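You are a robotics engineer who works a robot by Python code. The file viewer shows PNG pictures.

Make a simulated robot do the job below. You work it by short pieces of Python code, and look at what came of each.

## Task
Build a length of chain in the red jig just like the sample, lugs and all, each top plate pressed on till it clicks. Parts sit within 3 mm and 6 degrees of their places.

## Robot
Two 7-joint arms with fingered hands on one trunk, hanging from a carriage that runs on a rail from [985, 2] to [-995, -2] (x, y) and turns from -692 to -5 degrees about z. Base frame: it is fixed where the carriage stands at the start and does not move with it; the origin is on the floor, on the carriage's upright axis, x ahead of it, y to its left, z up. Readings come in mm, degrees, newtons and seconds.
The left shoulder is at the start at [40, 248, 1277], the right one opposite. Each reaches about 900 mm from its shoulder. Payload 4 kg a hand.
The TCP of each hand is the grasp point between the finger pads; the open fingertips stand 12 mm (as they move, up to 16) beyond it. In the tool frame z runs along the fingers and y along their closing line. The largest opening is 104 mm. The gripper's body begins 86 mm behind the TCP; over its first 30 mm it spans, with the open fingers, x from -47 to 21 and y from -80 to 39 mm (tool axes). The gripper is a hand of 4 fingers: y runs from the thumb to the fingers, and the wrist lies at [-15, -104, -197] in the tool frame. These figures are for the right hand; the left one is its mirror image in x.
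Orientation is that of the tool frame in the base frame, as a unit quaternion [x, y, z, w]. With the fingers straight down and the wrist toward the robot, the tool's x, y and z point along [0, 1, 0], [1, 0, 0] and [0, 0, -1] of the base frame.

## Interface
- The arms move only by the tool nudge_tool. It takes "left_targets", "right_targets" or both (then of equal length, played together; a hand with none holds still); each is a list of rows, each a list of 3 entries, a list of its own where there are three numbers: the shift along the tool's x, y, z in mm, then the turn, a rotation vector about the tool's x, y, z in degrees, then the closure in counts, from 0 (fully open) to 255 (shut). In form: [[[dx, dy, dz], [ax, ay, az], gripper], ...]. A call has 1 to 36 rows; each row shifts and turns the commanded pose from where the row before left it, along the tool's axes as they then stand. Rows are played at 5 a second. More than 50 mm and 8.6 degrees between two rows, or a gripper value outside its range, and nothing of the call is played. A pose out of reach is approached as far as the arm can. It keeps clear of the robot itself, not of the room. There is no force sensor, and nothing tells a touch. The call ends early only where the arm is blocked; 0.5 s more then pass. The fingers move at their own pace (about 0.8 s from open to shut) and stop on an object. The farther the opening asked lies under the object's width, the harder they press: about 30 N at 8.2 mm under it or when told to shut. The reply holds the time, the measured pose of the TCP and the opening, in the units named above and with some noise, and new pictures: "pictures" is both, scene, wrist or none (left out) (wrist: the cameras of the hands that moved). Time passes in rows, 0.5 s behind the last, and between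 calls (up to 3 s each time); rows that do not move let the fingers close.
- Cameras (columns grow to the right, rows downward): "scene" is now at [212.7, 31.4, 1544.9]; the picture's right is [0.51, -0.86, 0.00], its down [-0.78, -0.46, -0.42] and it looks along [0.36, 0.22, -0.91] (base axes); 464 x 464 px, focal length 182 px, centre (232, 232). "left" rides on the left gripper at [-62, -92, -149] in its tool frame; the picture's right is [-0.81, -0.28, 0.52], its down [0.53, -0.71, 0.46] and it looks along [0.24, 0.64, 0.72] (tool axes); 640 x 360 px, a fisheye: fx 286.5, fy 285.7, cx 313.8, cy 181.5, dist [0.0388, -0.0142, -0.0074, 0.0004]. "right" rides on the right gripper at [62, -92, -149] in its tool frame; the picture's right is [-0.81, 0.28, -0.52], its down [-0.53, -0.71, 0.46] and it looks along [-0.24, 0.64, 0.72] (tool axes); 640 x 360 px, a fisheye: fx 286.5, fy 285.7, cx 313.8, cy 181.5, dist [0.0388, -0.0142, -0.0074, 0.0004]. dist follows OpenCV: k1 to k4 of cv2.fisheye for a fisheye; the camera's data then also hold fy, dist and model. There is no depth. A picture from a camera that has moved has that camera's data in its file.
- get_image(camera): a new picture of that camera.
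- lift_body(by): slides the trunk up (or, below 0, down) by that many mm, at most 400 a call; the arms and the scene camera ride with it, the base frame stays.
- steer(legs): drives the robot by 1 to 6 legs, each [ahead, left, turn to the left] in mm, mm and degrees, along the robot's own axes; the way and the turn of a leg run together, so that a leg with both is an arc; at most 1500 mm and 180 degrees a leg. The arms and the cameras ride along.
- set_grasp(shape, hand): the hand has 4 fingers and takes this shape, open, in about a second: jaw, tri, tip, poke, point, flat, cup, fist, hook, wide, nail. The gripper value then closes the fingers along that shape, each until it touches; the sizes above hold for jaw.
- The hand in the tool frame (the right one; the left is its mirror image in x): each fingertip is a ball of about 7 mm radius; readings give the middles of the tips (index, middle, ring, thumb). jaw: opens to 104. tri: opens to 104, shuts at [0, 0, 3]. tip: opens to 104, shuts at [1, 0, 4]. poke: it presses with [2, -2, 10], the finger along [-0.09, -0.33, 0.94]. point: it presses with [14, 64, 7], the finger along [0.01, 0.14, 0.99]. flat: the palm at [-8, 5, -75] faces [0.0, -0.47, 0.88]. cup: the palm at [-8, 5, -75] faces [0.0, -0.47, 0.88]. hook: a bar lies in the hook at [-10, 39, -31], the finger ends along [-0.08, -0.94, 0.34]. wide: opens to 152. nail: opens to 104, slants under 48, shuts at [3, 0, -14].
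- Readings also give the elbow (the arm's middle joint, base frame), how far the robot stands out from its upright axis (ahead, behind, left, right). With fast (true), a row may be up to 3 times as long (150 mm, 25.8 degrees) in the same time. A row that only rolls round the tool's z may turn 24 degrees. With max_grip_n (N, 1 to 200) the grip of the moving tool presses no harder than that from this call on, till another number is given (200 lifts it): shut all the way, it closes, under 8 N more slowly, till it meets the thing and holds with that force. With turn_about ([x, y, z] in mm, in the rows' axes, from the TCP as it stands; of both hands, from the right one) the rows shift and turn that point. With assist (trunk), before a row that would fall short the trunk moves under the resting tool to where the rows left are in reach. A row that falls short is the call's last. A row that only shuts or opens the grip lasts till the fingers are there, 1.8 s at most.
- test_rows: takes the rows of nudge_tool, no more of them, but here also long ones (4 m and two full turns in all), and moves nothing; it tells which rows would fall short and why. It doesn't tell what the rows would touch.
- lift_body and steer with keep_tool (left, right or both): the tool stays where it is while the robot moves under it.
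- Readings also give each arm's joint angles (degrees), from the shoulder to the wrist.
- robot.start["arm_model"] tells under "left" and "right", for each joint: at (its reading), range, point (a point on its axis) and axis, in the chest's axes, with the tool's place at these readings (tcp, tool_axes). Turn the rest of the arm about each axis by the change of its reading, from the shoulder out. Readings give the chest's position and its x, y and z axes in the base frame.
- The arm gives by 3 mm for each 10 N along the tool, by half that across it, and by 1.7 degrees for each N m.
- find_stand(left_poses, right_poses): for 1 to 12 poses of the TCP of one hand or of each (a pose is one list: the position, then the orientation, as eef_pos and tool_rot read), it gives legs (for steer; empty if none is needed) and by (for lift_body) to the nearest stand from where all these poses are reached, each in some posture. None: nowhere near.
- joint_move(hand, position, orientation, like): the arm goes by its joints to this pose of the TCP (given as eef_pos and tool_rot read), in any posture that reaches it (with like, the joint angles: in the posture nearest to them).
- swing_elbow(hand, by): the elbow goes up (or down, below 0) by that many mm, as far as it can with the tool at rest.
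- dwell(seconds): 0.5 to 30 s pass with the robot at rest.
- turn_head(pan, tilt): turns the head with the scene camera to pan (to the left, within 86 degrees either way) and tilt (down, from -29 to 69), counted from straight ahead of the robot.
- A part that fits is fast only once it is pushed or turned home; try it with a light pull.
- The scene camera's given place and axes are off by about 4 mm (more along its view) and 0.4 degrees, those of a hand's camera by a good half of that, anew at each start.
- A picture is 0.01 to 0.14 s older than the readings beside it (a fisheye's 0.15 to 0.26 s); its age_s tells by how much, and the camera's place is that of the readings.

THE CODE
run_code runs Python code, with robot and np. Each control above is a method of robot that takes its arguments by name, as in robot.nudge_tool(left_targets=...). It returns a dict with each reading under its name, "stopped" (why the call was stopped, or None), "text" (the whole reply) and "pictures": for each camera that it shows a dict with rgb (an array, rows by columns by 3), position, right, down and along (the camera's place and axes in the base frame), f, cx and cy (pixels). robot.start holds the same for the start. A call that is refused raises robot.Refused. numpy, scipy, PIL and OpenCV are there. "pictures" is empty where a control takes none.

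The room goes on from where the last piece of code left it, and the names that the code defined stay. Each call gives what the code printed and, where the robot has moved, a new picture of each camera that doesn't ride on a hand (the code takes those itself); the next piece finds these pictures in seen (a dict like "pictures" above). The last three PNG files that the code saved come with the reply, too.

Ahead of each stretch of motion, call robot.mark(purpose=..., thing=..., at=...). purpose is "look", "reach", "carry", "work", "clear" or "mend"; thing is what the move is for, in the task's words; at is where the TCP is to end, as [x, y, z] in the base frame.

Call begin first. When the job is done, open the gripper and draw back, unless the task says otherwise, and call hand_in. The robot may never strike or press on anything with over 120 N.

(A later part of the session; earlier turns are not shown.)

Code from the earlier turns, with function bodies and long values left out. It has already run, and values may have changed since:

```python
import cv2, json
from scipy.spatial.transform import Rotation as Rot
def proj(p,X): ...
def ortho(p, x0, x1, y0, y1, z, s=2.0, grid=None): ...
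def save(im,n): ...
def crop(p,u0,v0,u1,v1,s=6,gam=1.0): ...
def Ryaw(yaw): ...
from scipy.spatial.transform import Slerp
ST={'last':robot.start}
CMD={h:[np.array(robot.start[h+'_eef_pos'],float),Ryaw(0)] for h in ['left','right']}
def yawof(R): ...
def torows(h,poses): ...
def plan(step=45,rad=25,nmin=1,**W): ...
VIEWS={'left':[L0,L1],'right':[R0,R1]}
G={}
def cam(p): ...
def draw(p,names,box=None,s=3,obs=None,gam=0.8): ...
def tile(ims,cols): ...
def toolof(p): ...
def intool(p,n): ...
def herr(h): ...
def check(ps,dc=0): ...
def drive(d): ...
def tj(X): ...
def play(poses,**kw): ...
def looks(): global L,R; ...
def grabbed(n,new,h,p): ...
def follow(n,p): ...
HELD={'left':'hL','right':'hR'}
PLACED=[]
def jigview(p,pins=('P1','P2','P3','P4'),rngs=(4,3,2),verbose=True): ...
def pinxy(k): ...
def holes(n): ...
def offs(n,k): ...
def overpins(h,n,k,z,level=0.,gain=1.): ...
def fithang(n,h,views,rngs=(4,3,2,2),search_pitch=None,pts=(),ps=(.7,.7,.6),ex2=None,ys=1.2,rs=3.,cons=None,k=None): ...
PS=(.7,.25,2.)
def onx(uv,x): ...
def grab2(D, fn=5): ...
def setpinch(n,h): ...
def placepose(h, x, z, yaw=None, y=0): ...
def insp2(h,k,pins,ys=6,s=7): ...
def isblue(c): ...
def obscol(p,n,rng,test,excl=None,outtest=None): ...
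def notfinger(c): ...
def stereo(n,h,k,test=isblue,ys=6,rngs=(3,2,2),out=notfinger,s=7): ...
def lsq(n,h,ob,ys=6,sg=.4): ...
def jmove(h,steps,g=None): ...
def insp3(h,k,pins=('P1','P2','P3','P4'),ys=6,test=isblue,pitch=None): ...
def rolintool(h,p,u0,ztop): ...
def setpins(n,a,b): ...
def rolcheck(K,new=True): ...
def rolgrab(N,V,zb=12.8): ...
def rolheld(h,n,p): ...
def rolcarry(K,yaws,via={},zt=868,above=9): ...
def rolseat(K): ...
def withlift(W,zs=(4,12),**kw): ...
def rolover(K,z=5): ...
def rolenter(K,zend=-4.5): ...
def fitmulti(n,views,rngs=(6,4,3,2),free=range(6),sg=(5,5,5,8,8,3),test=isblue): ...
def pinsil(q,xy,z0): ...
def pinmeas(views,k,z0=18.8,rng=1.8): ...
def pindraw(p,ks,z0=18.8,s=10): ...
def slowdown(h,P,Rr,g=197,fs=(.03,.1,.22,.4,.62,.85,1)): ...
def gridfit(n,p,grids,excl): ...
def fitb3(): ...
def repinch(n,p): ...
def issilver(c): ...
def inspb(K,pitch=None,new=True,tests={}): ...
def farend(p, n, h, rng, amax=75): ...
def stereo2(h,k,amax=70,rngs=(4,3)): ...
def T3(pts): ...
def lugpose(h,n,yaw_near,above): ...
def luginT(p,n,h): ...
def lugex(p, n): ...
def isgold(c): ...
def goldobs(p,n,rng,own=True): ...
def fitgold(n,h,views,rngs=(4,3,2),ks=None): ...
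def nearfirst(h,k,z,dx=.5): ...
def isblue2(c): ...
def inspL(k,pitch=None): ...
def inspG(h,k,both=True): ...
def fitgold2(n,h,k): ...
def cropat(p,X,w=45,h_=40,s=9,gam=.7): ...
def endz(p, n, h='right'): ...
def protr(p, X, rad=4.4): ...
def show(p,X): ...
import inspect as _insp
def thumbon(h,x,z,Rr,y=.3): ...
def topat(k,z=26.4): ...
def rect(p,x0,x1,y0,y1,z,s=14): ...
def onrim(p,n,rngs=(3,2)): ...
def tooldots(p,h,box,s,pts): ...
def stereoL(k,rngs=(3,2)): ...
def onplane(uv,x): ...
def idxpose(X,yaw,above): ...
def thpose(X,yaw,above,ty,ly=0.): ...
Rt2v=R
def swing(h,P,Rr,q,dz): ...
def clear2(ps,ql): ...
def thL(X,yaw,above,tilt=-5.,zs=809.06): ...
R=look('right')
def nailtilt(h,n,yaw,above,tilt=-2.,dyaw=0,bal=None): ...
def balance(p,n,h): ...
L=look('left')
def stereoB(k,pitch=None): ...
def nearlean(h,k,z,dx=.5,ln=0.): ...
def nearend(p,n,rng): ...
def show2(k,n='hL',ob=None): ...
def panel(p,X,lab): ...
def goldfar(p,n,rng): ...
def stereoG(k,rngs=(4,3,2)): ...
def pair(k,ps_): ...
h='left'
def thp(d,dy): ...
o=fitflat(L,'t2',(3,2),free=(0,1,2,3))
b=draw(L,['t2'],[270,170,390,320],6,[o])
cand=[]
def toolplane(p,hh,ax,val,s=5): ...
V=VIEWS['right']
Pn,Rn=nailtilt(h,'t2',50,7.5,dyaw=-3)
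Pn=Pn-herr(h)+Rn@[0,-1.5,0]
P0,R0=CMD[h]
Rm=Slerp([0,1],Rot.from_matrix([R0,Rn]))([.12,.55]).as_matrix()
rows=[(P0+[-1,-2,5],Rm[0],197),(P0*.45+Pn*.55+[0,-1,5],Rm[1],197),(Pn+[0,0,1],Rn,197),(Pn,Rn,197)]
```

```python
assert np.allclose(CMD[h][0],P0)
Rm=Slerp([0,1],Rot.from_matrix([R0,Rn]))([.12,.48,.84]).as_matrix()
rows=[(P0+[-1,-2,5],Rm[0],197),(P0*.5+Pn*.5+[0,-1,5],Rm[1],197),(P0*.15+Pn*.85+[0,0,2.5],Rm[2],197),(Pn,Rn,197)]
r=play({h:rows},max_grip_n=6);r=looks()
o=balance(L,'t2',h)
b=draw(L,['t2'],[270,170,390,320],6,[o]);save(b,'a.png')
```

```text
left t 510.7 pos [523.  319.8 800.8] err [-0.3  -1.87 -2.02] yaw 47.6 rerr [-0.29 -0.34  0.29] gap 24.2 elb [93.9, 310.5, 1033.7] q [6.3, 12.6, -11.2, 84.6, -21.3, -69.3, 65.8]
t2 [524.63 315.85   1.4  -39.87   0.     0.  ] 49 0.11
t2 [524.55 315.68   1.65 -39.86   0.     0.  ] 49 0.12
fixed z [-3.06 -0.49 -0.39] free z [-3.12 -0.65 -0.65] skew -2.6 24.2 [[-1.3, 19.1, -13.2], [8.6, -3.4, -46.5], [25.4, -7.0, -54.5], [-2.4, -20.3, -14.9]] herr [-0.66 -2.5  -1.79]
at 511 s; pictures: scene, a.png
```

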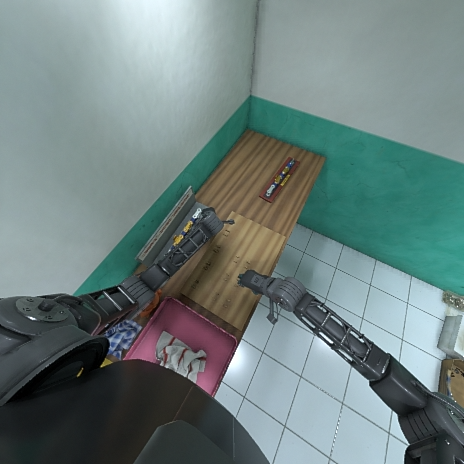

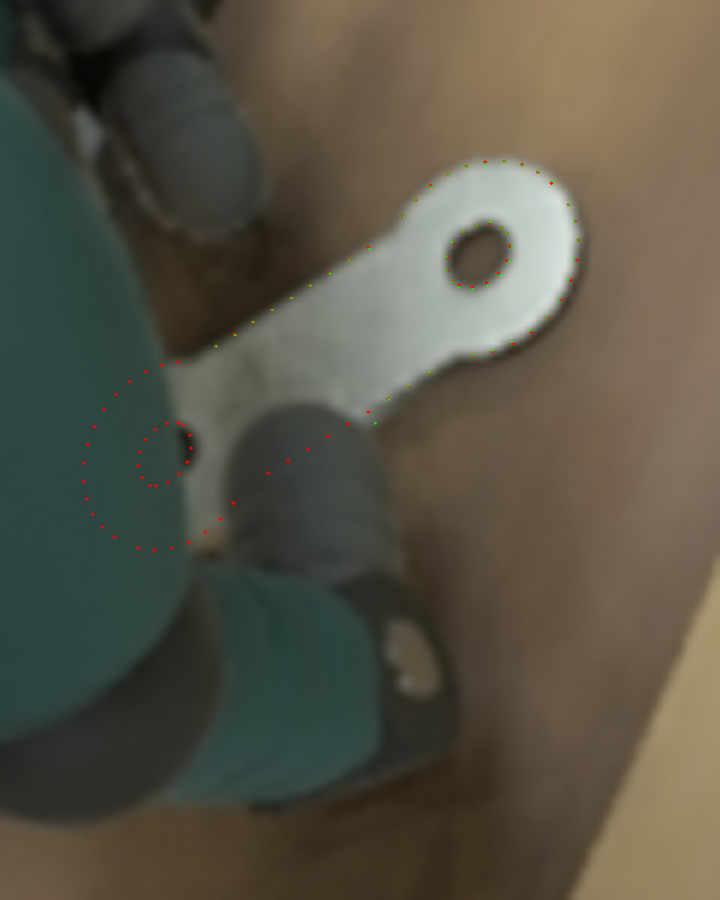

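```python
robot.mark(purpose='reach',thing='last top plate',at=(CMD[h][0]+[0,0,-8]).round().tolist())
grab2({'left':([-0.1,0,6.2],2.0)})
o=balance(L,'t2',h)
b=draw(L,['t2'],[270,170,390,320],6,[o]);save(b,'a.png')
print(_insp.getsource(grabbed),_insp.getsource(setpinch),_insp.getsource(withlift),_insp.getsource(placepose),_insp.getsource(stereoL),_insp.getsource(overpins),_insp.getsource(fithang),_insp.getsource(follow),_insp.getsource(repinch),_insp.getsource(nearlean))
```

```text
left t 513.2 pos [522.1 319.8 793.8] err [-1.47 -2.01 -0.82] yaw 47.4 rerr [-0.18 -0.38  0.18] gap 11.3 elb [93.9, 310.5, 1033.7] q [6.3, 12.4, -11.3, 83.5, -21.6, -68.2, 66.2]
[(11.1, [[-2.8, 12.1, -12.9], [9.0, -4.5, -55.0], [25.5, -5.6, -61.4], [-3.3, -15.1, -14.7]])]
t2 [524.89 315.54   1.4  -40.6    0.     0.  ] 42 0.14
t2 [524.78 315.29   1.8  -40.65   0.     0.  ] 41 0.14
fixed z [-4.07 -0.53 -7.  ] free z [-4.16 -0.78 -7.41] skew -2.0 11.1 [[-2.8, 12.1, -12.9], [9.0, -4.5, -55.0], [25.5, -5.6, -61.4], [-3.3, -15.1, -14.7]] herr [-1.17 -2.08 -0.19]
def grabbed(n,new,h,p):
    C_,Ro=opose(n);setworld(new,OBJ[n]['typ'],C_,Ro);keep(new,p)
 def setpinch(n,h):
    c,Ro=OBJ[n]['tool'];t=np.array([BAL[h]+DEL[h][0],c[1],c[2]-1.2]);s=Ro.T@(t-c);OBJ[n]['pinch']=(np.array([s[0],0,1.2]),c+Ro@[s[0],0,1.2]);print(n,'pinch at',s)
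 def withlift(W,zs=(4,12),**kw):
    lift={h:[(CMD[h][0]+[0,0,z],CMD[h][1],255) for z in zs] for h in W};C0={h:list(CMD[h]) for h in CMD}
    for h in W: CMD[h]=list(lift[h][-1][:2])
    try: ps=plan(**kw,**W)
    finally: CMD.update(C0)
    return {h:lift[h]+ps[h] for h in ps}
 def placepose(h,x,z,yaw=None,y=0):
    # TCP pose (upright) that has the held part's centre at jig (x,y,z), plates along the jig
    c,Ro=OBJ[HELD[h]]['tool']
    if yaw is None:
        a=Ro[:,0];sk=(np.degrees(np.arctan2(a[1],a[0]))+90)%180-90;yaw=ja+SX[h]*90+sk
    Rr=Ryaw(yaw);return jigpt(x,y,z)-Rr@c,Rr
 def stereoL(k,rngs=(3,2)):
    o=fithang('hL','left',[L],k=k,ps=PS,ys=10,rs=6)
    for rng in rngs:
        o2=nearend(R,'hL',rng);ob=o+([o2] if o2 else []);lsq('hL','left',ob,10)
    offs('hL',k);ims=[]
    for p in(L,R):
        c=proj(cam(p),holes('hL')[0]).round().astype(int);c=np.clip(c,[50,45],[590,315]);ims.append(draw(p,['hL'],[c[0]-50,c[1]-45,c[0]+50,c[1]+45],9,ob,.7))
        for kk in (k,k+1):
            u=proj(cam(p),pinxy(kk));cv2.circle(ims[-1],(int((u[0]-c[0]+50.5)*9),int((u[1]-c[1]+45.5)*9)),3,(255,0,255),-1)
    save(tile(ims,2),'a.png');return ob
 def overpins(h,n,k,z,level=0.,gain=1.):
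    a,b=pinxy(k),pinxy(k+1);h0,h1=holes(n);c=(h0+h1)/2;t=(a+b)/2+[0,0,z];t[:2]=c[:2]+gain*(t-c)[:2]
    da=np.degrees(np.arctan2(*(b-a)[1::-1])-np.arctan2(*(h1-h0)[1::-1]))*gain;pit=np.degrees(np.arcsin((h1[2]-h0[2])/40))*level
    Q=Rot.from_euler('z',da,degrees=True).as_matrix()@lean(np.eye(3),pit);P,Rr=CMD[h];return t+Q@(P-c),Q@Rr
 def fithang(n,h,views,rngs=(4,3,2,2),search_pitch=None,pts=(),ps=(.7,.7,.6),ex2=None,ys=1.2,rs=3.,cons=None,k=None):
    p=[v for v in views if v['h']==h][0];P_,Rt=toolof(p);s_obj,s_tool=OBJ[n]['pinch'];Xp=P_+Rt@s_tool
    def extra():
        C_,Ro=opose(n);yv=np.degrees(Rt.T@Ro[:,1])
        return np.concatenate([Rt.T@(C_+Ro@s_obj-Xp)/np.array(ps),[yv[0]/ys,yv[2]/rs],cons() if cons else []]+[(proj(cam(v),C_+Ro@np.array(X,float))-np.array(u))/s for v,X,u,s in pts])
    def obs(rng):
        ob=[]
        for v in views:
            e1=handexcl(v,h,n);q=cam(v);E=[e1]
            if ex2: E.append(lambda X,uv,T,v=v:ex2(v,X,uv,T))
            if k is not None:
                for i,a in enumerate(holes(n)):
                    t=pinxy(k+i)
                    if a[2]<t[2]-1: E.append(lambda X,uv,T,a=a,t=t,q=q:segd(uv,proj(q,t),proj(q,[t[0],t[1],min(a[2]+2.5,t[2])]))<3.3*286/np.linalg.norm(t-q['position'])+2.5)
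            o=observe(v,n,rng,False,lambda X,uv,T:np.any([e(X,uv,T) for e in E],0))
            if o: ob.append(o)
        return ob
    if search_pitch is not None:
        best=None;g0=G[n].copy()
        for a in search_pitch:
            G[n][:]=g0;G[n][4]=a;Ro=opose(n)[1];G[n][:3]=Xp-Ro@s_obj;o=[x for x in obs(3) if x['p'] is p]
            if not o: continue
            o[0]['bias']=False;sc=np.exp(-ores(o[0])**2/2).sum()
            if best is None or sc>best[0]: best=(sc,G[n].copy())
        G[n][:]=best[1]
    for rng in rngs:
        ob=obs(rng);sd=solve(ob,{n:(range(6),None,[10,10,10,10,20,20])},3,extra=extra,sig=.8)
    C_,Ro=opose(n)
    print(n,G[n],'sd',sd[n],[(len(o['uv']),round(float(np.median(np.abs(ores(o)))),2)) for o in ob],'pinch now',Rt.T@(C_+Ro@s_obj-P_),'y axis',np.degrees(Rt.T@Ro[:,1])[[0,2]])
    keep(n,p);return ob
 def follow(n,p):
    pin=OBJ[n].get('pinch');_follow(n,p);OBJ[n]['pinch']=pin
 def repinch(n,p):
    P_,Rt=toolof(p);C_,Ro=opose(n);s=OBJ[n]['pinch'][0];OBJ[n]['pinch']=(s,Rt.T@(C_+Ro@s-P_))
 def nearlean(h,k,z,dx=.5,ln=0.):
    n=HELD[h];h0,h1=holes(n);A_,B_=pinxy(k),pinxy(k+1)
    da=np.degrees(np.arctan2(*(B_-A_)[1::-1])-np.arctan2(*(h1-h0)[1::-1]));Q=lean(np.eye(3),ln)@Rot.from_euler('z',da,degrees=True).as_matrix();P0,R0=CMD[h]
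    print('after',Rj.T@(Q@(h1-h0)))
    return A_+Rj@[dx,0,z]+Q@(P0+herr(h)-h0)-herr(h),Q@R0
at 514 s; pictures: scene, a.png
```

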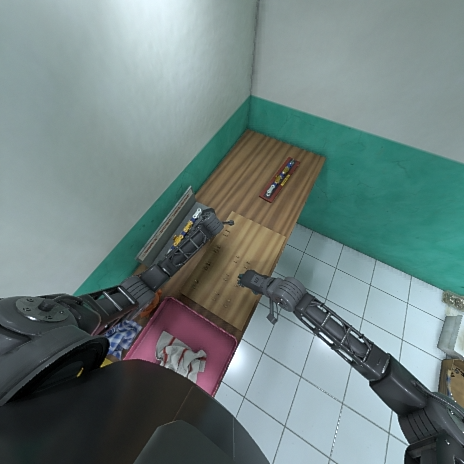

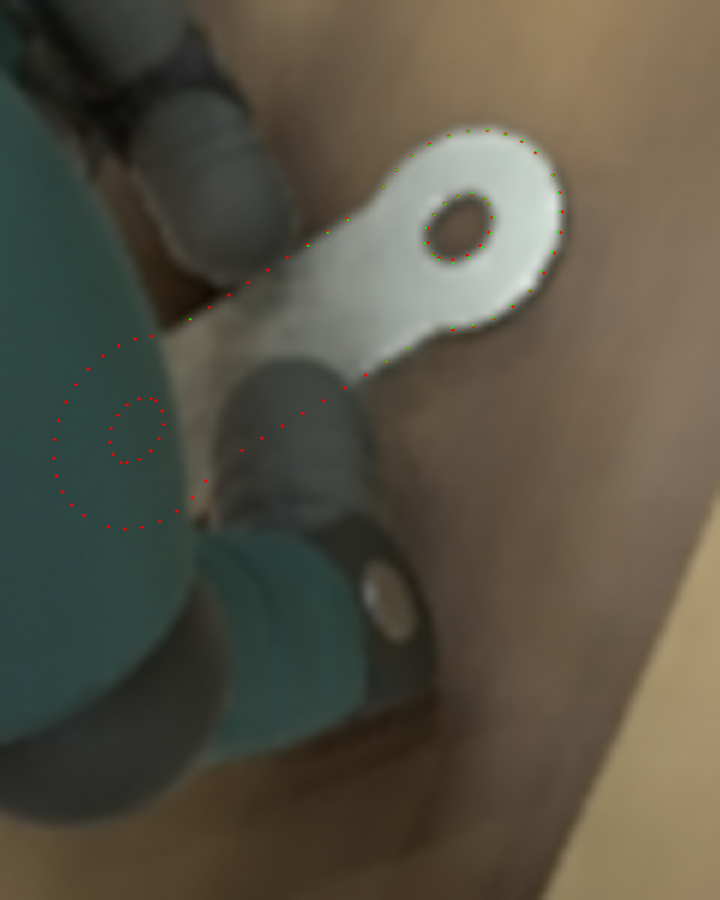

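```python
grabbed('t2','hL','left',L);setpinch('hL','left');HELD['left']='hL'
P0,R0=CMD[h]
robot.mark(purpose='carry',thing='last top plate',at=(P0+[0,-4,22]).round().tolist())
r=play({h:[(P0+[0,0,3],R0,255),(P0+[0,0,8],R0,255),(P0+[0,-1.5,15],R0,255),(P0+[0,-4,22],R0,255)]},max_grip_n=5);r=looks()
follow('hL',L);o=fithang('hL','left',[L],ps=PS,ys=10,rs=6);print(intool(L,'hL'),r['left_finger_gap'],r['left_fingertips'])
b=draw(L,['hL'],[270,170,390,320],6,o);save(b,'a.png')
```

```text
hL pinch at [-1.08 -0.01  1.19]
left t 514.9 pos [522.4 316.9 815.6] err [-1.17 -0.91 -1.02] yaw 47.4 rerr [-0.33 -0.44  0.18] gap 10.7 elb [88.9, 306.9, 1032.6] q [6.0, 12.4, -11.0, 87.3, -21.2, -71.4, 64.6]
hL [525.58 311.24 822.07 -39.51   1.31  -0.63] sd [0.22 0.32 0.59 2.2  2.65 1.69] [(42, 0.14)] pinch now [-3.73 -1.13 -7.93] y axis [3.11 2.73]
(array([-4.77, -1.13, -6.7 ]), np.float64(-3.0253901431615304)) 10.7 [[-2.8, 12.1, -12.9], [8.2, -2.5, -56.8], [25.5, -5.0, -63.4], [-3.3, -15.1, -14.7]]
at 515 s; pictures: scene, a.png
```

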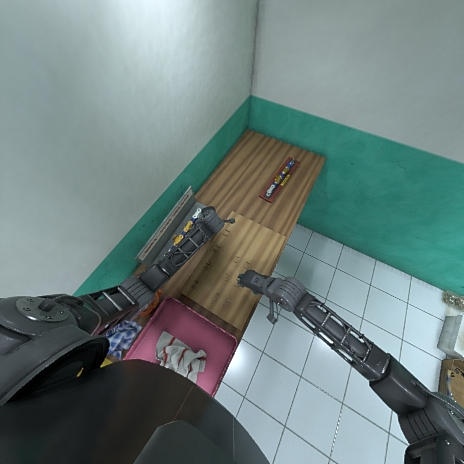

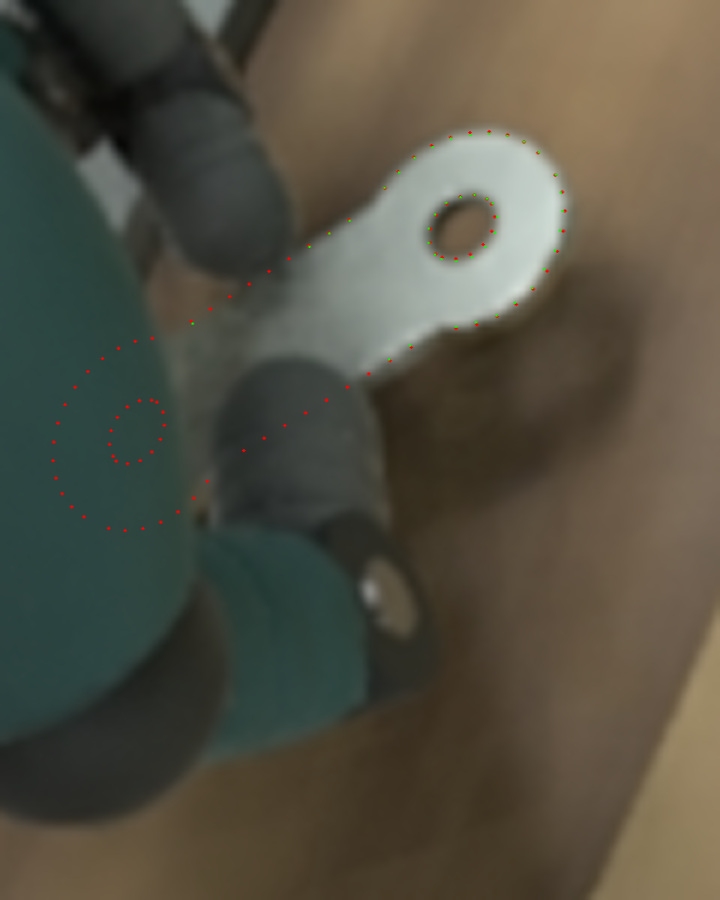

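```python
r=ST['last'];chest=np.array(r['chest position']);ql=np.array(r['left_joint angles']);cx=chest[0]
P0,R0=CMD['left'];Pr,Rr_=CMD['right']
tl=Rot.from_euler('x',-2,degrees=True).as_matrix()
Pf,Rf_=placepose('left',120,60);print(Pf,yawof(Rf_))
for mid,dx in [((560,190),565),((570,150),565),((580,150),580)]:
  for dz in [0,-30,-50]:
    WL=[(P0+[8,-45,22],Ryaw(30)@tl,255),(np.array([cx+mid[0],mid[1],852]),Ryaw(-25)@tl,255),(np.array([cx+dx,120,872]),Ryaw(-98)@tl,255)]
    WR=[(np.array([cx+340,30,880]),Ryaw(85),190),(np.array([cx+345,60,880]),Ryaw(85),190),(np.array([cx+dx-185,138,880]),Ryaw(84),215)]
    ps=plan(step=22,left=WL,right=WR)
    q0=ql
    if dz: q0,e0=swing('left',P0,R0,ql,dz);print('swing',e0.round())
    print('---',mid,dx,dz,len(ps['left']));clear2(ps,q0)
```

```text
[1072.29  119.79  867.  ] -98.1940101564256
--- (560, 190) 565 0 21
elbow y [311, 317, 325, 336, 347, 358, 369, 379, 387, 393, 398, 401, 401, 398, 392, 385, 376, 365, 353, 342, 336]
clear [139. 130. 116. 100.  88.  76.  68.  61.  56.  52.  51.  52.  54.  57.  60.  65.  69.  75.  81.  86.  88.]
swing [  78.  248. 1025.]
--- (560, 190) 565 -30 21
elbow y [250, 256, 264, 276, 289, 302, 315, 327, 338, 347, 354, 359, 362, 362, 359, 355, 348, 341, 331, 322, 317]
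clear [124. 118. 112. 100.  88.  76.  68.  61.  56.  52.  51.  52.  54.  57.  60.  65.  69.  75.  81.  86.  88.]
swing [  74.  248. 1025.]
--- (560, 190) 565 -50 21
elbow y [250, 256, 264, 276, 289, 302, 315, 327, 338, 346, 354, 359, 362, 361, 359, 354, 348, 341, 331, 322, 317]
clear [124. 118. 112. 100.  88.  76.  68.  61.  56.  52.  51.  52.  54.  57.  60.  65.  69.  75.  81.  86.  88.]
--- (570, 150) 565 0 21
elbow y [311, 317, 324, 332, 340, 347, 354, 360, 364, 367, 373, 379, 381, 381, 378, 373, 367, 358, 349, 340, 335]
clear [139. 130. 115.  98.  83.  69.  58.  49.  42.  38.  37.  38.  41.  46.  51.  57.  64.  71.  79.  85.  88.]
swing [  78.  248. 1025.]
--- (570, 150) 565 -30 21
elbow y [250, 256, 263, 272, 282, 292, 301, 309, 316, 322, 330, 338, 343, 345, 345, 343, 339, 334, 327, 320, 316]
clear [124. 118. 111.  98.  83.  69.  58.  49.  42.  38.  37.  38.  41.  46.  51.  57.  64.  71.  79.  85.  88.]
swing [  74.  248. 1025.]
--- (570, 150) 565 -50 21
elbow y [250, 256, 263, 272, 282, 291, 301, 309, 316, 321, 329, 338, 343, 345, 345, 343, 339, 334, 327, 320, 316]
clear [124. 118. 111.  98.  83.  69.  58.  49.  42.  38.  37.  38.  41.  46.  51.  57.  64.  71.  79.  85.  88.]
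--- (580, 150) 580 0 21
elbow y [311, 317, 324, 331, 339, 346, 352, 357, 360, 362, 367, 373, 375, 373, 370, 364, 356, 347, 337, 326, 321]
clear [139. 130. 114.  98.  83.  71.  60.  52.  45.  41.  40.  41.  43.  47.  52.  58.  65.  72.  79.  85.  88.]
swing [  78.  248. 1025.]
--- (580, 150) 580 -30 21
elbow y [250, 256, 263, 272, 281, 291, 300, 307, 314, 318, 326, 333, 337, 339, 338, 335, 330, 324, 317, 309, 304]
clear [124. 117. 110.  98.  83.  71.  60.  52.  45.  41.  40.  41.  43.  47.  52.  58.  65.  72.  79.  85.  88.]
swing [  74.  248. 1025.]
--- (580, 150) 580 -50 21
elbow y [250, 256, 263, 272, 281, 290, 299, 307, 313, 318, 325, 333, 337, 339, 338, 335, 330, 324, 316, 308, 304]
clear [124. 117. 110.  98.  83.  71.  60.  52.  45.  41.  40.  41.  43.  47.  52.  58.  65.  72.  79.  85.  88.]
at 515 s; pictures: none, as the robot has not moved
```

```python
dx=595
WL=[(P0+[14,-50,22],Ryaw(30)@tl,255),(np.array([cx+600,150,852]),Ryaw(-25)@tl,255),(np.array([cx+dx,119,872]),Ryaw(-98)@tl,255)]
WR=[(np.array([cx+340,30,880]),Ryaw(85),190),(np.array([cx+350,60,880]),Ryaw(85),190),(np.array([cx+dx-185,138,880]),Ryaw(84),215)]
ps=plan(step=20,left=WL,right=WR);clear2(ps,ql);check(ps)
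print([(p.round().tolist(),round(yawof(r_))) for p,r_,g in ps['left']])
print(np.round([np.linalg.norm(x[0]) for x in torows('left',ps['left'])]))
```

```text
elbow y [309, 313, 317, 322, 328, 334, 339, 344, 348, 351, 352, 353, 356, 361, 363, 362, 360, 356, 351, 345, 338, 329, 319, 309, 304]
clear [139. 130. 122. 108.  96.  85.  76.  68.  62.  56.  53.  50.  49.  49.  50.  51.  54.  57.  61.  66.  71.  76.  81.  86.  88.]
left q [ 47.  13. -40.  44.  77. -78. -89.] elb [268.0, 304.0, 1145.0] max elbow y 363.0 ikerr 0.0
right q [ 50.  13. -85.  85.  61. -46. -15.] elb [268.0, -292.0, 1142.0] max elbow y -292.0 ikerr 0.0
rows 25 clear [139. 130. 122. 108.  96.  85.  76.  68.  62.  56.  53.  50.  49.  49.  50.  51.  54.  57.  61.  66.  71.  76.  81.  86.  88.]
every row is in reach
[([526.0, 308.0, 821.0], 44), ([531.0, 290.0, 829.0], 38), ([536.0, 273.0, 836.0], 32), ([541.0, 258.0, 840.0], 26), ([545.0, 245.0, 841.0], 19), ([550.0, 232.0, 843.0], 13), ([554.0, 219.0, 844.0], 7), ([559.0, 206.0, 846.0], 1), ([563.0, 193.0, 847.0], -5), ([568.0, 180.0, 849.0], -11), ([572.0, 167.0, 850.0], -17), ([576.0, 154.0, 852.0], -23), ([578.0, 148.0, 853.0], -29), ([577.0, 146.0, 855.0], -35), ([577.0, 143.0, 857.0], -42), ([577.0, 140.0, 858.0], -48), ([576.0, 138.0, 860.0], -54), ([576.0, 135.0, 862.0], -60), ([575.0, 133.0, 863.0], -66), ([575.0, 130.0, 865.0], -72), ([574.0, 127.0, 867.0], -78), ([574.0, 125.0, 868.0], -84), ([574.0, 122.0, 870.0], -90), ([573.0, 120.0, 871.0], -96), ([573.0, 119.0, 872.0], -98)]
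[11. 20. 19. 16. 14. 14. 14. 14. 14. 14. 14. 13.  7.  3.  3.  3.  3.  3.  3.  3.  3.  3.  3.  3.  1.]
at 515 s; pictures: scene
```

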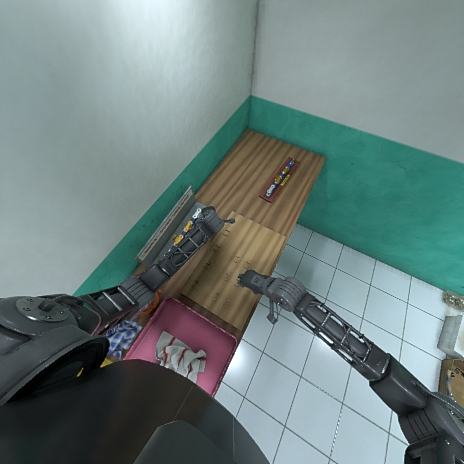

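```python
robot.mark(purpose='carry',thing='last top plate',at=Pf.round().tolist())
r=play(ps,max_grip_n=5);r=looks()
follow('hL',L);o=fithang('hL','left',[L],ps=PS,ys=10,rs=6);print(intool(L,'hL'),r['left_finger_gap'],r['left_fingertips'],r['left_elbow'],r['stands out'])
b=draw(L,['hL'],[270,170,390,320],6,o);save(b,'a.png')
```

```text
left t 521.0 pos [570.6 117.3 872.8] err [-2.5 -1.7  0.8] yaw -97.9 rerr [-0.46 -0.68  0.09] gap 10.1 elb [266.4, 315.9, 1140.1] q [45.6, 17.3, -42.8, 48.9, 79.9, -76.0, -87.5]
right t 521.0 pos [392.8 130.9 882.4] err [ 4.7 -7.1  2.4] yaw 84.6 rerr [ 0.33 -0.36  0.61] gap 17.8 elb [260.5, -297.0, 1143.7] q [50.6, 12.5, -84.8, 84.2, 63.0, -46.5, -18.5]
hL [567.99 119.57 877.44 173.08   5.46   0.59] sd [0.27 0.28 0.57 2.24 2.84 1.84] [(43, 0.15)] pinch now [-3.45 -1.17 -6.92] y axis [0.76 1.75]
(array([-4.43, -1.2 , -5.64]), np.float64(-0.6167216154596531)) 10.1 [[-2.8, 12.1, -12.9], [8.2, -2.5, -56.8], [25.5, -5.0, -63.4], [-1.0, -15.0, -14.6]] [266.4, 315.9, 1140.1] [661.0, 94.0, 404.0, 354.0]
at 522 s; pictures: scene, a.png
```

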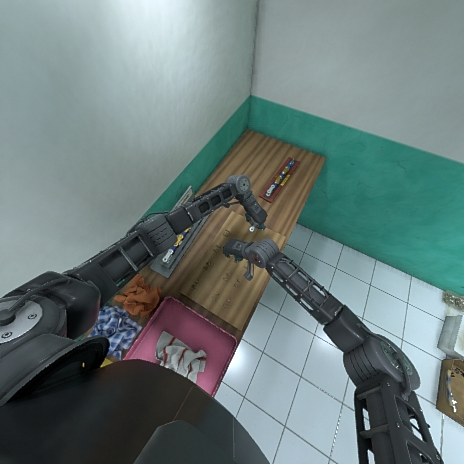

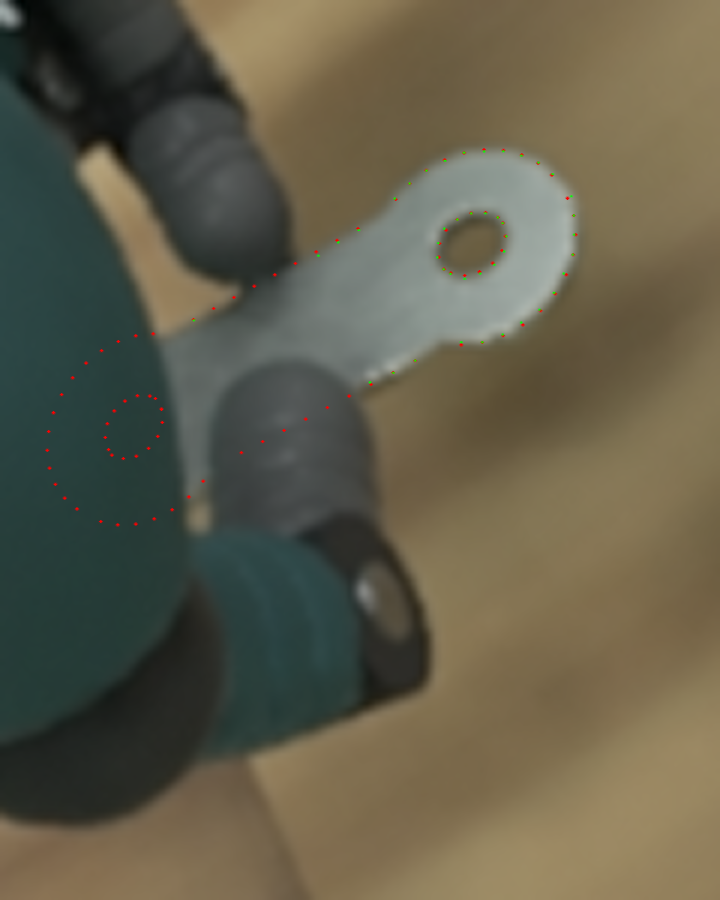

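```python
for p in VIEWS['left']:
    rd=p.get('rd')
    if rd and rd.get('left_shape')=='nail' and rd['t']>130 and rd['left_finger_gap']<16: print(p['id'],rd['t'],rd['left_finger_gap'],rd['left_fingertips'][0],rd['left_fingertips'][3],np.round(rd['left_eef_pos']),round(yawof(Rot.from_quat(rd['left_tool_rot']).as_matrix())))
```

```text
36 133.3 10.9 [-3.3, 11.9, -13.2] [-1.7, -16.6, -14.2] [702.  84. 859.] -22
37 139.3 10.9 [-3.3, 11.9, -13.2] [-2.5, -16.9, -14.8] [1027.  126.  856.] -94
38 141.3 10.9 [-3.3, 11.9, -13.2] [-2.5, -16.9, -14.8] [1030.  123.  840.] -94
39 143.0 10.8 [-3.3, 11.9, -13.2] [-2.5, -16.9, -14.8] [1030.  123.  830.] -94
40 144.3 10.8 [-3.3, 11.9, -13.2] [-2.5, -16.9, -14.8] [1029.  124.  832.] -93
41 145.8 10.8 [-3.3, 11.9, -13.2] [-2.5, -16.9, -14.8] [1030.  124.  828.] -93
42 147.6 10.8 [-3.3, 11.9, -13.2] [-2.5, -16.9, -14.8] [1030.  124.  816.] -93
43 150.1 11.3 [-3.2, 9.2, -14.3] [-1.3, -16.9, -15.0] [1032.  122.  814.] -93
44 150.1 11.3 [-3.2, 9.2, -14.3] [-1.3, -16.9, -15.0] [1032.  122.  814.] -93
81 283.4 11.5 [-4.2, 10.1, -13.7] [-2.7, -16.7, -14.3] [340. 270. 803.] -28
83 287.9 11.7 [-3.9, 12.0, -13.6] [-3.5, -15.3, -15.0] [342. 274. 802.] -27
84 289.8 0.1 [-4.4, 4.0, -14.0] [-1.8, -7.0, -15.1] [340. 273. 834.] -28
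86 294.7 12.6 [-3.0, 12.8, -13.4] [-3.3, -15.4, -15.6] [338. 276. 801.] -3
87 296.8 12.4 [-3.0, 12.8, -13.4] [-3.3, -15.4, -15.6] [338. 275. 834.] -3
88 304.8 0.2 [-3.5, 3.9, -13.5] [-3.4, -7.4, -15.8] [1038.  121.  858.] -94
94 323.8 11.7 [-3.1, 11.6, -14.0] [-3.6, -14.7, -15.4] [290. 287. 799.] 9
96 327.6 12.6 [-4.4, 12.9, -14.6] [-2.6, -15.2, -14.8] [287. 306. 793.] 9
97 330.5 10.4 [-2.9, 11.7, -12.8] [-3.2, -15.0, -14.6] [286. 307. 839.] 9
98 331.5 10.4 [-2.9, 11.7, -12.8] [-3.2, -15.0, -14.6] [286. 307. 839.] 9
99 341.7 10.7 [-2.9, 11.7, -12.8] [-2.7, -15.2, -14.8] [957. 133. 862.] -96
100 342.9 10.7 [-2.9, 11.7, -12.8] [-2.7, -15.2, -14.8] [949. 131. 849.] -97
101 344.7 10.7 [-3.7, 12.7, -13.0] [-2.7, -13.8, -14.4] [952. 133. 838.] -97
102 346.3 0.0 [-4.0, 4.0, -13.8] [-2.1, -6.8, -15.4] [953. 133. 832.] -97
118 396.1 8.4 [-3.4, 9.1, -14.2] [-2.4, -11.8, -16.8] [791. 163. 811.] 13
119 396.6 6.1 [-3.4, 8.7, -12.6] [-1.4, -11.4, -17.5] [793. 160. 811.] 13
122 401.2 14.0 [-3.0, 12.8, -13.3] [-3.3, -15.2, -16.4] [791. 160. 808.] 9
123 401.7 12.9 [-4.0, 12.4, -12.9] [-3.3, -15.2, -16.4] [791. 160. 808.] 9
124 403.8 11.8 [-4.0, 12.4, -12.9] [-3.0, -14.9, -14.1] [790. 162. 847.] 9
125 409.0 11.8 [-4.0, 12.4, -12.9] [-3.0, -14.9, -14.1] [832. 145. 844.] -86
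126 410.5 11.8 [-4.0, 12.4, -12.9] [-3.0, -14.9, -14.1] [834. 141. 838.] -87
127 412.0 11.9 [-4.0, 12.4, -12.9] [-3.0, -14.9, -14.1] [834. 143. 833.] -87
132 431.5 4.6 [-4.1, 6.8, -14.8] [-2.6, -9.6, -17.3] [455. 240. 803.] -30
135 435.8 12.8 [-4.2, 13.1, -13.7] [-3.0, -15.5, -14.6] [448. 244. 802.] -27
136 436.3 12.5 [-4.2, 13.1, -13.7] [-3.0, -15.5, -14.6] [448. 244. 802.] -27
137 438.3 11.5 [-3.6, 11.9, -12.7] [-3.0, -15.5, -14.6] [450. 243. 829.] -27
138 438.8 11.5 [-3.6, 11.9, -12.7] [-3.0, -15.5, -14.6] [449. 243. 828.] -27
139 442.7 0.0 [-4.0, 2.9, -12.4] [-3.3, -8.2, -15.0] [455. 121. 870.] -96
141 446.9 12.3 [-4.2, 12.7, -12.9] [-2.7, -15.6, -15.1] [453. 163. 802.] -78
142 449.0 11.4 [-4.1, 11.8, -12.9] [-2.7, -15.6, -15.1] [453. 125. 862.] -94
143 453.1 11.4 [-4.1, 11.8, -12.9] [-2.7, -15.6, -15.1] [1021.  129.  862.] -94
144 454.9 11.4 [-4.1, 11.8, -12.9] [-2.7, -15.6, -15.1] [1030.  125.  842.] -94
145 456.4 11.3 [-4.1, 11.8, -12.9] [-2.7, -15.6, -15.1] [1031.  125.  835.] -94
146 457.9 9.9 [-3.1, 11.9, -13.2] [-1.8, -15.3, -15.2] [1032.  124.  829.] -94
169 513.7 11.1 [-2.8, 12.1, -12.9] [-3.3, -15.1, -14.7] [522. 320. 794.] 47
170 515.4 10.7 [-2.8, 12.1, -12.9] [-3.3, -15.1, -14.7] [522. 317. 815.] 47
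171 521.5 10.1 [-2.8, 12.1, -12.9] [-1.0, -15.0, -14.6] [571. 118. 873.] -98
at 522 s; pictures: none, as the robot has not moved
```

```python
La_=L
r=robot.dwell(seconds=1.0);r=looks()
follow('hL',L);o=fithang('hL','left',[L],ps=PS,ys=10,rs=6);print(intool(L,'hL'),r['left_finger_gap'],r['left_fingertips'])
def holepx(p):
    g=p['rgb'].astype(float).mean(2)[200:222,338:360];g=cv2.GaussianBlur(g,(0,0),.6);lo,hi=np.percentile(g,3),np.percentile(g,80);w=np.clip((hi-g)/(hi-lo)-.3,0,.5)
    yy,xx=np.mgrid[200:222,338:360];m=((xx-348.5)**2+(yy-211)**2)<70;w=w*m;return (w*xx).sum()/w.sum(),(w*yy).sum()/w.sum()
print(holepx(La_),holepx(L))
save(tile([crop(p,270,170,390,320,5,.8) for p in (VIEWS['left'][170],La_,L)],3),'a.png')
```

```text
hL [567.89 119.7  877.44 172.96   5.37   0.64] sd [0.27 0.28 0.57 2.24 2.84 1.84] [(43, 0.17)] pinch now [-3.46 -1.17 -6.93] y axis [0.64 1.69]
(array([-4.44, -1.2 , -5.65]), np.float64(-0.4949567303034428)) 10.1 [[-2.8, 12.1, -12.9], [8.2, -2.5, -56.8], [25.5, -5.0, -63.4], [-1.0, -15.0, -14.6]]
(np.float64(347.98218188057143), np.float64(210.1805454464541)) (np.float64(347.9969015563931), np.float64(210.20592048310886))
at 523 s; pictures: scene, a.png
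```

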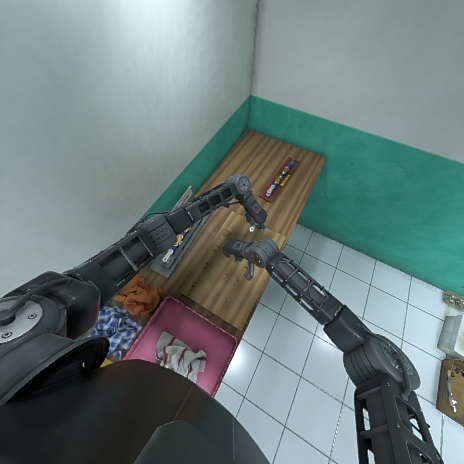

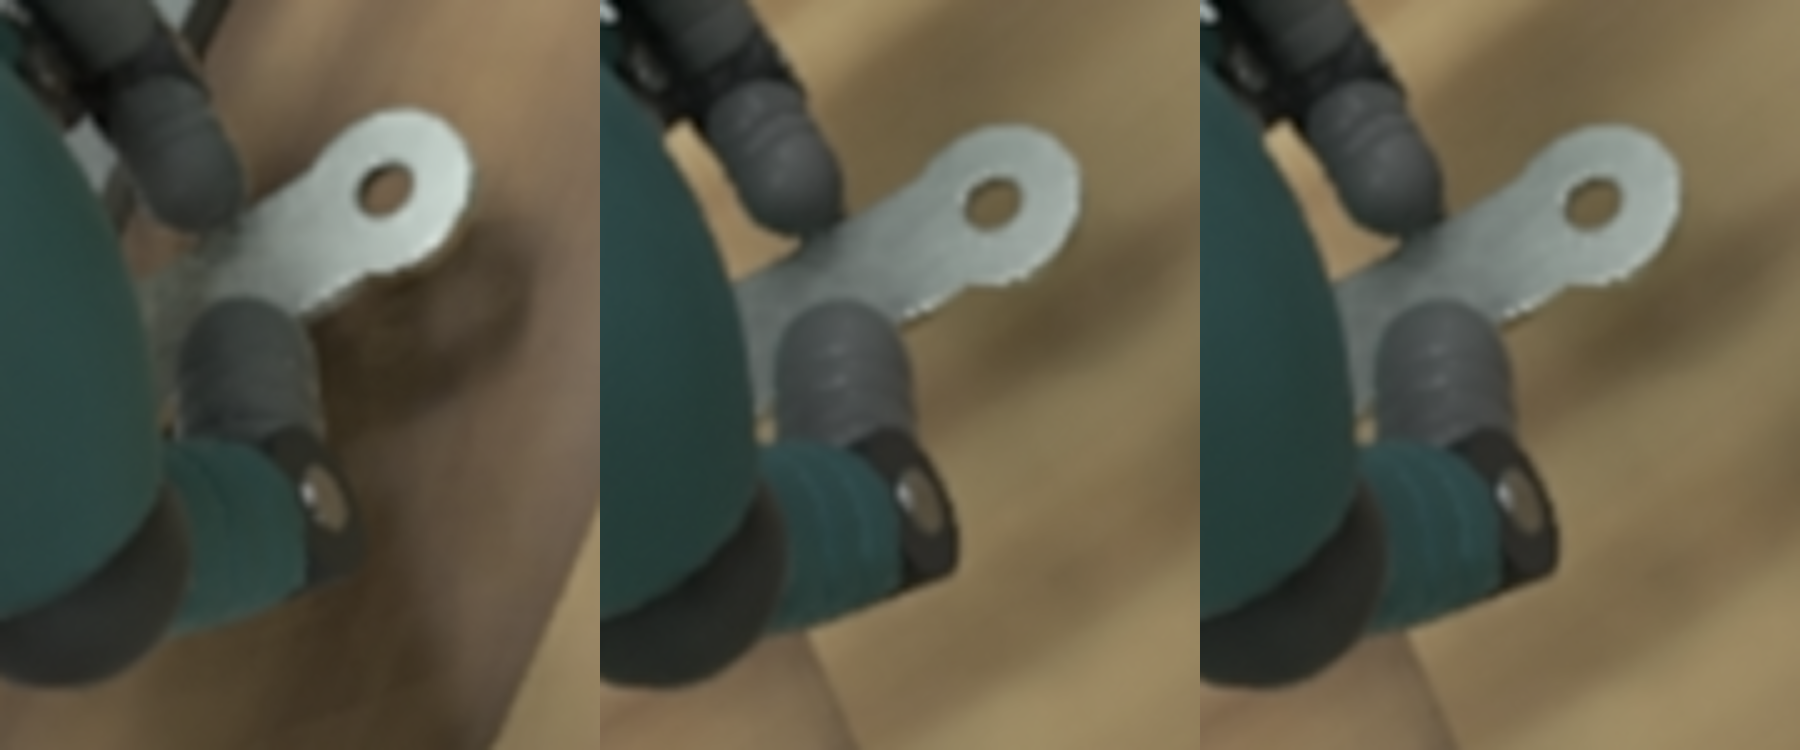

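```python
robot.mark(purpose='carry',thing='last top plate',at=[1070,118,872])
r=drive(497);r=looks();chest=np.array(r['chest position'])
print(r['left_finger_gap'],r['left_fingertips'],holepx(L),PLACED)
follow('hL',L)
oL=jigview(L,rngs=(6,4,3,2));oR=jigview(R,rngs=(6,4,3,2))
save(tile([draw(L,['jig','P4','hL'],[260,80,640,330],3,oL),draw(R,['jig','P1','P2','P3','P4'],[60,60,440,310],3,oR)],1),'a.png')
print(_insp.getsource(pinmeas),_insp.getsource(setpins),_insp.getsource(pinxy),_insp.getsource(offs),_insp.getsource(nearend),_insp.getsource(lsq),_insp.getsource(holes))
```

```text
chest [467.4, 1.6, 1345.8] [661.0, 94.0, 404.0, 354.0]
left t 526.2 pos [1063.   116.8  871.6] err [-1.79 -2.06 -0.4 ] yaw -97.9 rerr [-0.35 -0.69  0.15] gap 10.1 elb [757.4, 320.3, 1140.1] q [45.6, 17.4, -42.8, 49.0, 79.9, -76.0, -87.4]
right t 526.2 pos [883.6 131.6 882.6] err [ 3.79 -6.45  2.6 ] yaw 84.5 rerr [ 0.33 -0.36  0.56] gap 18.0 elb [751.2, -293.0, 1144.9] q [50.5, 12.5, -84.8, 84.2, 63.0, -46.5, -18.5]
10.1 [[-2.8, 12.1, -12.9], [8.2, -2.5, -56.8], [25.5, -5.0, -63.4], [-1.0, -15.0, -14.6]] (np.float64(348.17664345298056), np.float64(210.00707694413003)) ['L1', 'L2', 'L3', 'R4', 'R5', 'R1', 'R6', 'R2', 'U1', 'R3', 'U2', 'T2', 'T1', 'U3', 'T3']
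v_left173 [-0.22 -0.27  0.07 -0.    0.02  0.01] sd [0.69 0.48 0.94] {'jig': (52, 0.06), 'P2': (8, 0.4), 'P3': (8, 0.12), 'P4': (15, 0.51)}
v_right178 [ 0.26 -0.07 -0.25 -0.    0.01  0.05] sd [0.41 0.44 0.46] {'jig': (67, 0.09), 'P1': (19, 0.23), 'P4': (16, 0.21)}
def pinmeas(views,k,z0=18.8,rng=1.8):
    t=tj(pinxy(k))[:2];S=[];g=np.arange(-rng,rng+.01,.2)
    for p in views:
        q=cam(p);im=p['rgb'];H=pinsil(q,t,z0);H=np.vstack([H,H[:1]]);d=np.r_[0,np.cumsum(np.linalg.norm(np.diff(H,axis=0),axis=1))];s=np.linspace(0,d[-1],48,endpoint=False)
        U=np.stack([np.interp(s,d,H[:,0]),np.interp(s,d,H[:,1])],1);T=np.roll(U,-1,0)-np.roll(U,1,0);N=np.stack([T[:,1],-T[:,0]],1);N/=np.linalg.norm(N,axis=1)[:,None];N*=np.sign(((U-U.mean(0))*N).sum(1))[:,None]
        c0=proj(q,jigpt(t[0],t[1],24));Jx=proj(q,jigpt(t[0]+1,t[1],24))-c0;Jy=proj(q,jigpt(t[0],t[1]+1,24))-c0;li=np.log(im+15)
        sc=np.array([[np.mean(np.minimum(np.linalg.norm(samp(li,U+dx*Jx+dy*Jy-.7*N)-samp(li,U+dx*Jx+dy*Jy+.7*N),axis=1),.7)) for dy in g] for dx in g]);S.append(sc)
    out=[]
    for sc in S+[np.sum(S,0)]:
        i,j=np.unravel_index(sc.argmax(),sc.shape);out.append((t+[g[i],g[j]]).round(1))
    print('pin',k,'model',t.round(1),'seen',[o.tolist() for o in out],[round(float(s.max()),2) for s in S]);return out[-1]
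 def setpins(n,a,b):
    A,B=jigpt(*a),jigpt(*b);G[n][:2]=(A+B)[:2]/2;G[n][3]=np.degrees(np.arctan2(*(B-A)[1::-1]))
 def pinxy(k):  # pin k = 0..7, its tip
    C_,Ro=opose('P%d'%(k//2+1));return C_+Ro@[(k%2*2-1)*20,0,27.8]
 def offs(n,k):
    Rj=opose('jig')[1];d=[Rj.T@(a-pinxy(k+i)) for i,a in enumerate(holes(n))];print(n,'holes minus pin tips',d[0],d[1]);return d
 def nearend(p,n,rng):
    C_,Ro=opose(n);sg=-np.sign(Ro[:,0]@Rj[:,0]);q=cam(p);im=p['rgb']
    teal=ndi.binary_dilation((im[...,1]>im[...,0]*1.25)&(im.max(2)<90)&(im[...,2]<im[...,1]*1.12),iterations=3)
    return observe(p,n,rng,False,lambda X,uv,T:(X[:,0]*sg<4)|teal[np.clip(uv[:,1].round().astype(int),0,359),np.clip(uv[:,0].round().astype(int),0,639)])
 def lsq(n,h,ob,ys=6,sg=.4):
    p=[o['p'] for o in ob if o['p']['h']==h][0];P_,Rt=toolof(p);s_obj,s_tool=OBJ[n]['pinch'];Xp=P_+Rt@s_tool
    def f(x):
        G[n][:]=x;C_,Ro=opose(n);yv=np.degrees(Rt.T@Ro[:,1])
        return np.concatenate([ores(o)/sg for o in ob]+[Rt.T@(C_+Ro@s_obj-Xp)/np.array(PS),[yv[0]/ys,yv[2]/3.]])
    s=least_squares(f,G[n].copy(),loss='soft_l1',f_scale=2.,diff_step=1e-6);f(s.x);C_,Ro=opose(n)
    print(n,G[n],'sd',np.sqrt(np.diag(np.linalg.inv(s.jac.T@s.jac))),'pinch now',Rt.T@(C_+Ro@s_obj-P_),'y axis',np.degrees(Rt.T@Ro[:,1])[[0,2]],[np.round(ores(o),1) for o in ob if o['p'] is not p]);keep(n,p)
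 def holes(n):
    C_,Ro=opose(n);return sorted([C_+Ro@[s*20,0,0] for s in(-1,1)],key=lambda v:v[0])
at 527 s; pictures: scene, a.png
```

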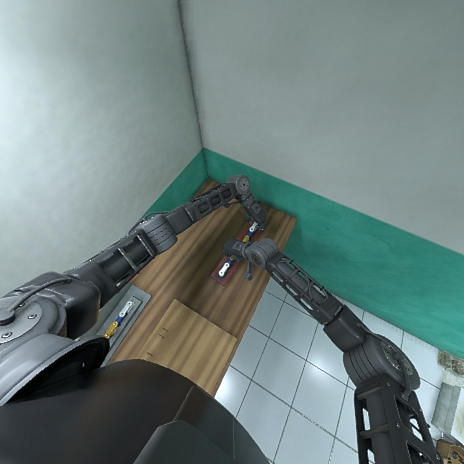

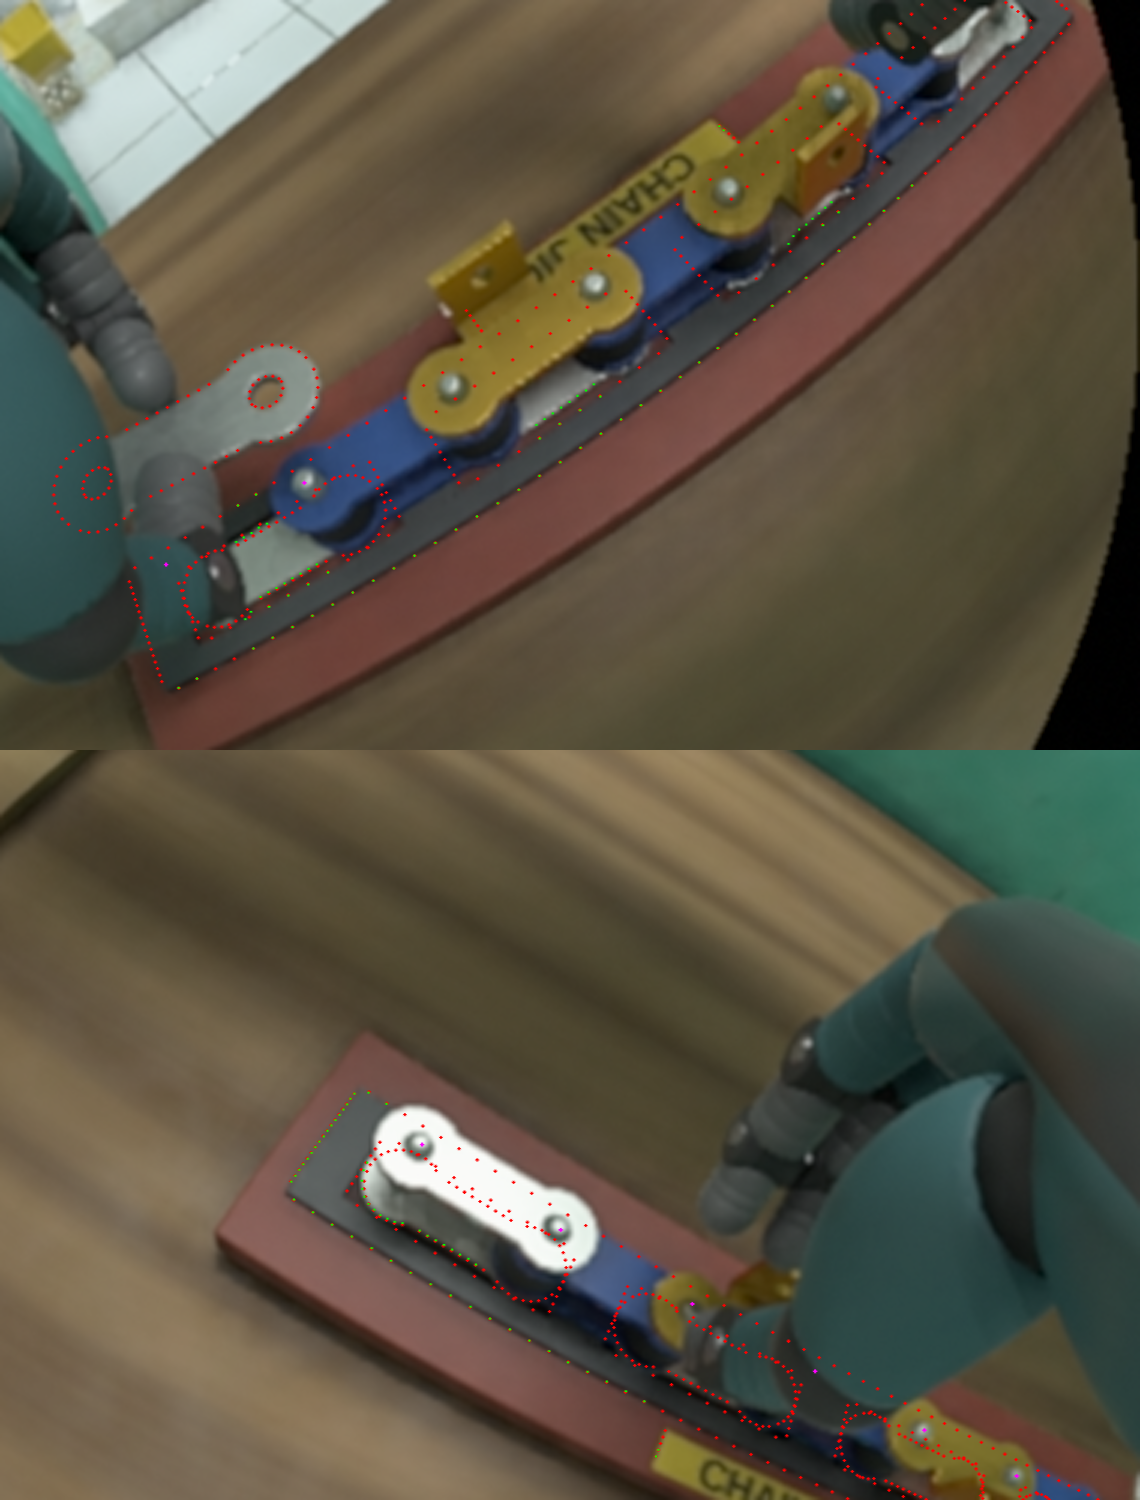

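```python
follow('hL',L)
save(cv2.resize(R['rgb'][180:360,300:560],None,fx=5,fy=5,interpolation=cv2.INTER_CUBIC),'b.png')
ob=stereoL(6)
for k in (6,7): pinmeas([L,R] if k==6 else [R],k)
print(tj(toolof(R)[0]),tj(toolof(L)[0]))
```

```text
hL [1058.48  120.01  878.06  173.09    5.99    1.03] sd [0.26 0.28 0.57 2.32 2.93 1.88] [(43, 0.18)] pinch now [-3.54 -1.18 -6.92] y axis [0.84 1.33]
hL [1058.63  119.65  877.43  173.89    6.52    1.72] sd [0.08 0.19 0.29 0.62 0.78 0.88] pinch now [-3.37 -0.9  -6.28] y axis [1.56 0.65] [array([-0.1,  0.2,  0.6,  1.1,  1.1, -0.8,  1.3,  1.1,  1.7,  1.8,  2.1,  1.9,  1.6, -0.6,  1.1,  0.8,  0.4,  0.6,  0.6])]
hL [1058.82  119.2   876.68  175.51    8.2     2.68] sd [0.08 0.2  0.27 0.59 0.7  0.89] pinch now [-3.17 -0.55 -5.54] y axis [ 2.99 -0.28] [array([-0.4, -0.3, -0.3, -0.1,  0.1,  0.3, -1.9,  0.4,  0.5,  1. ,  0.3, -0.1, -0.3, -0.4, -0. ,  0.1,  0.8,  0.4,  0.1, -0. ,  0.1, -0. ])]
hL holes minus pin tips [-8.96 -3.51 32.33] [-9.36 -2.45 38.03]
pin 6 model [100.5   0.1] seen [[100.9, -1.7], [102.3, 0.1], [100.9, -1.1]] [0.47, 0.5]
pin 7 model [140.5  -0.5] seen [[141.3, -0.5], [141.3, -0.5]] [0.45]
[-65.21  -7.32  67.96] [115.42  -4.04  58.84]
at 527 s; pictures: b.png, a.png
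```

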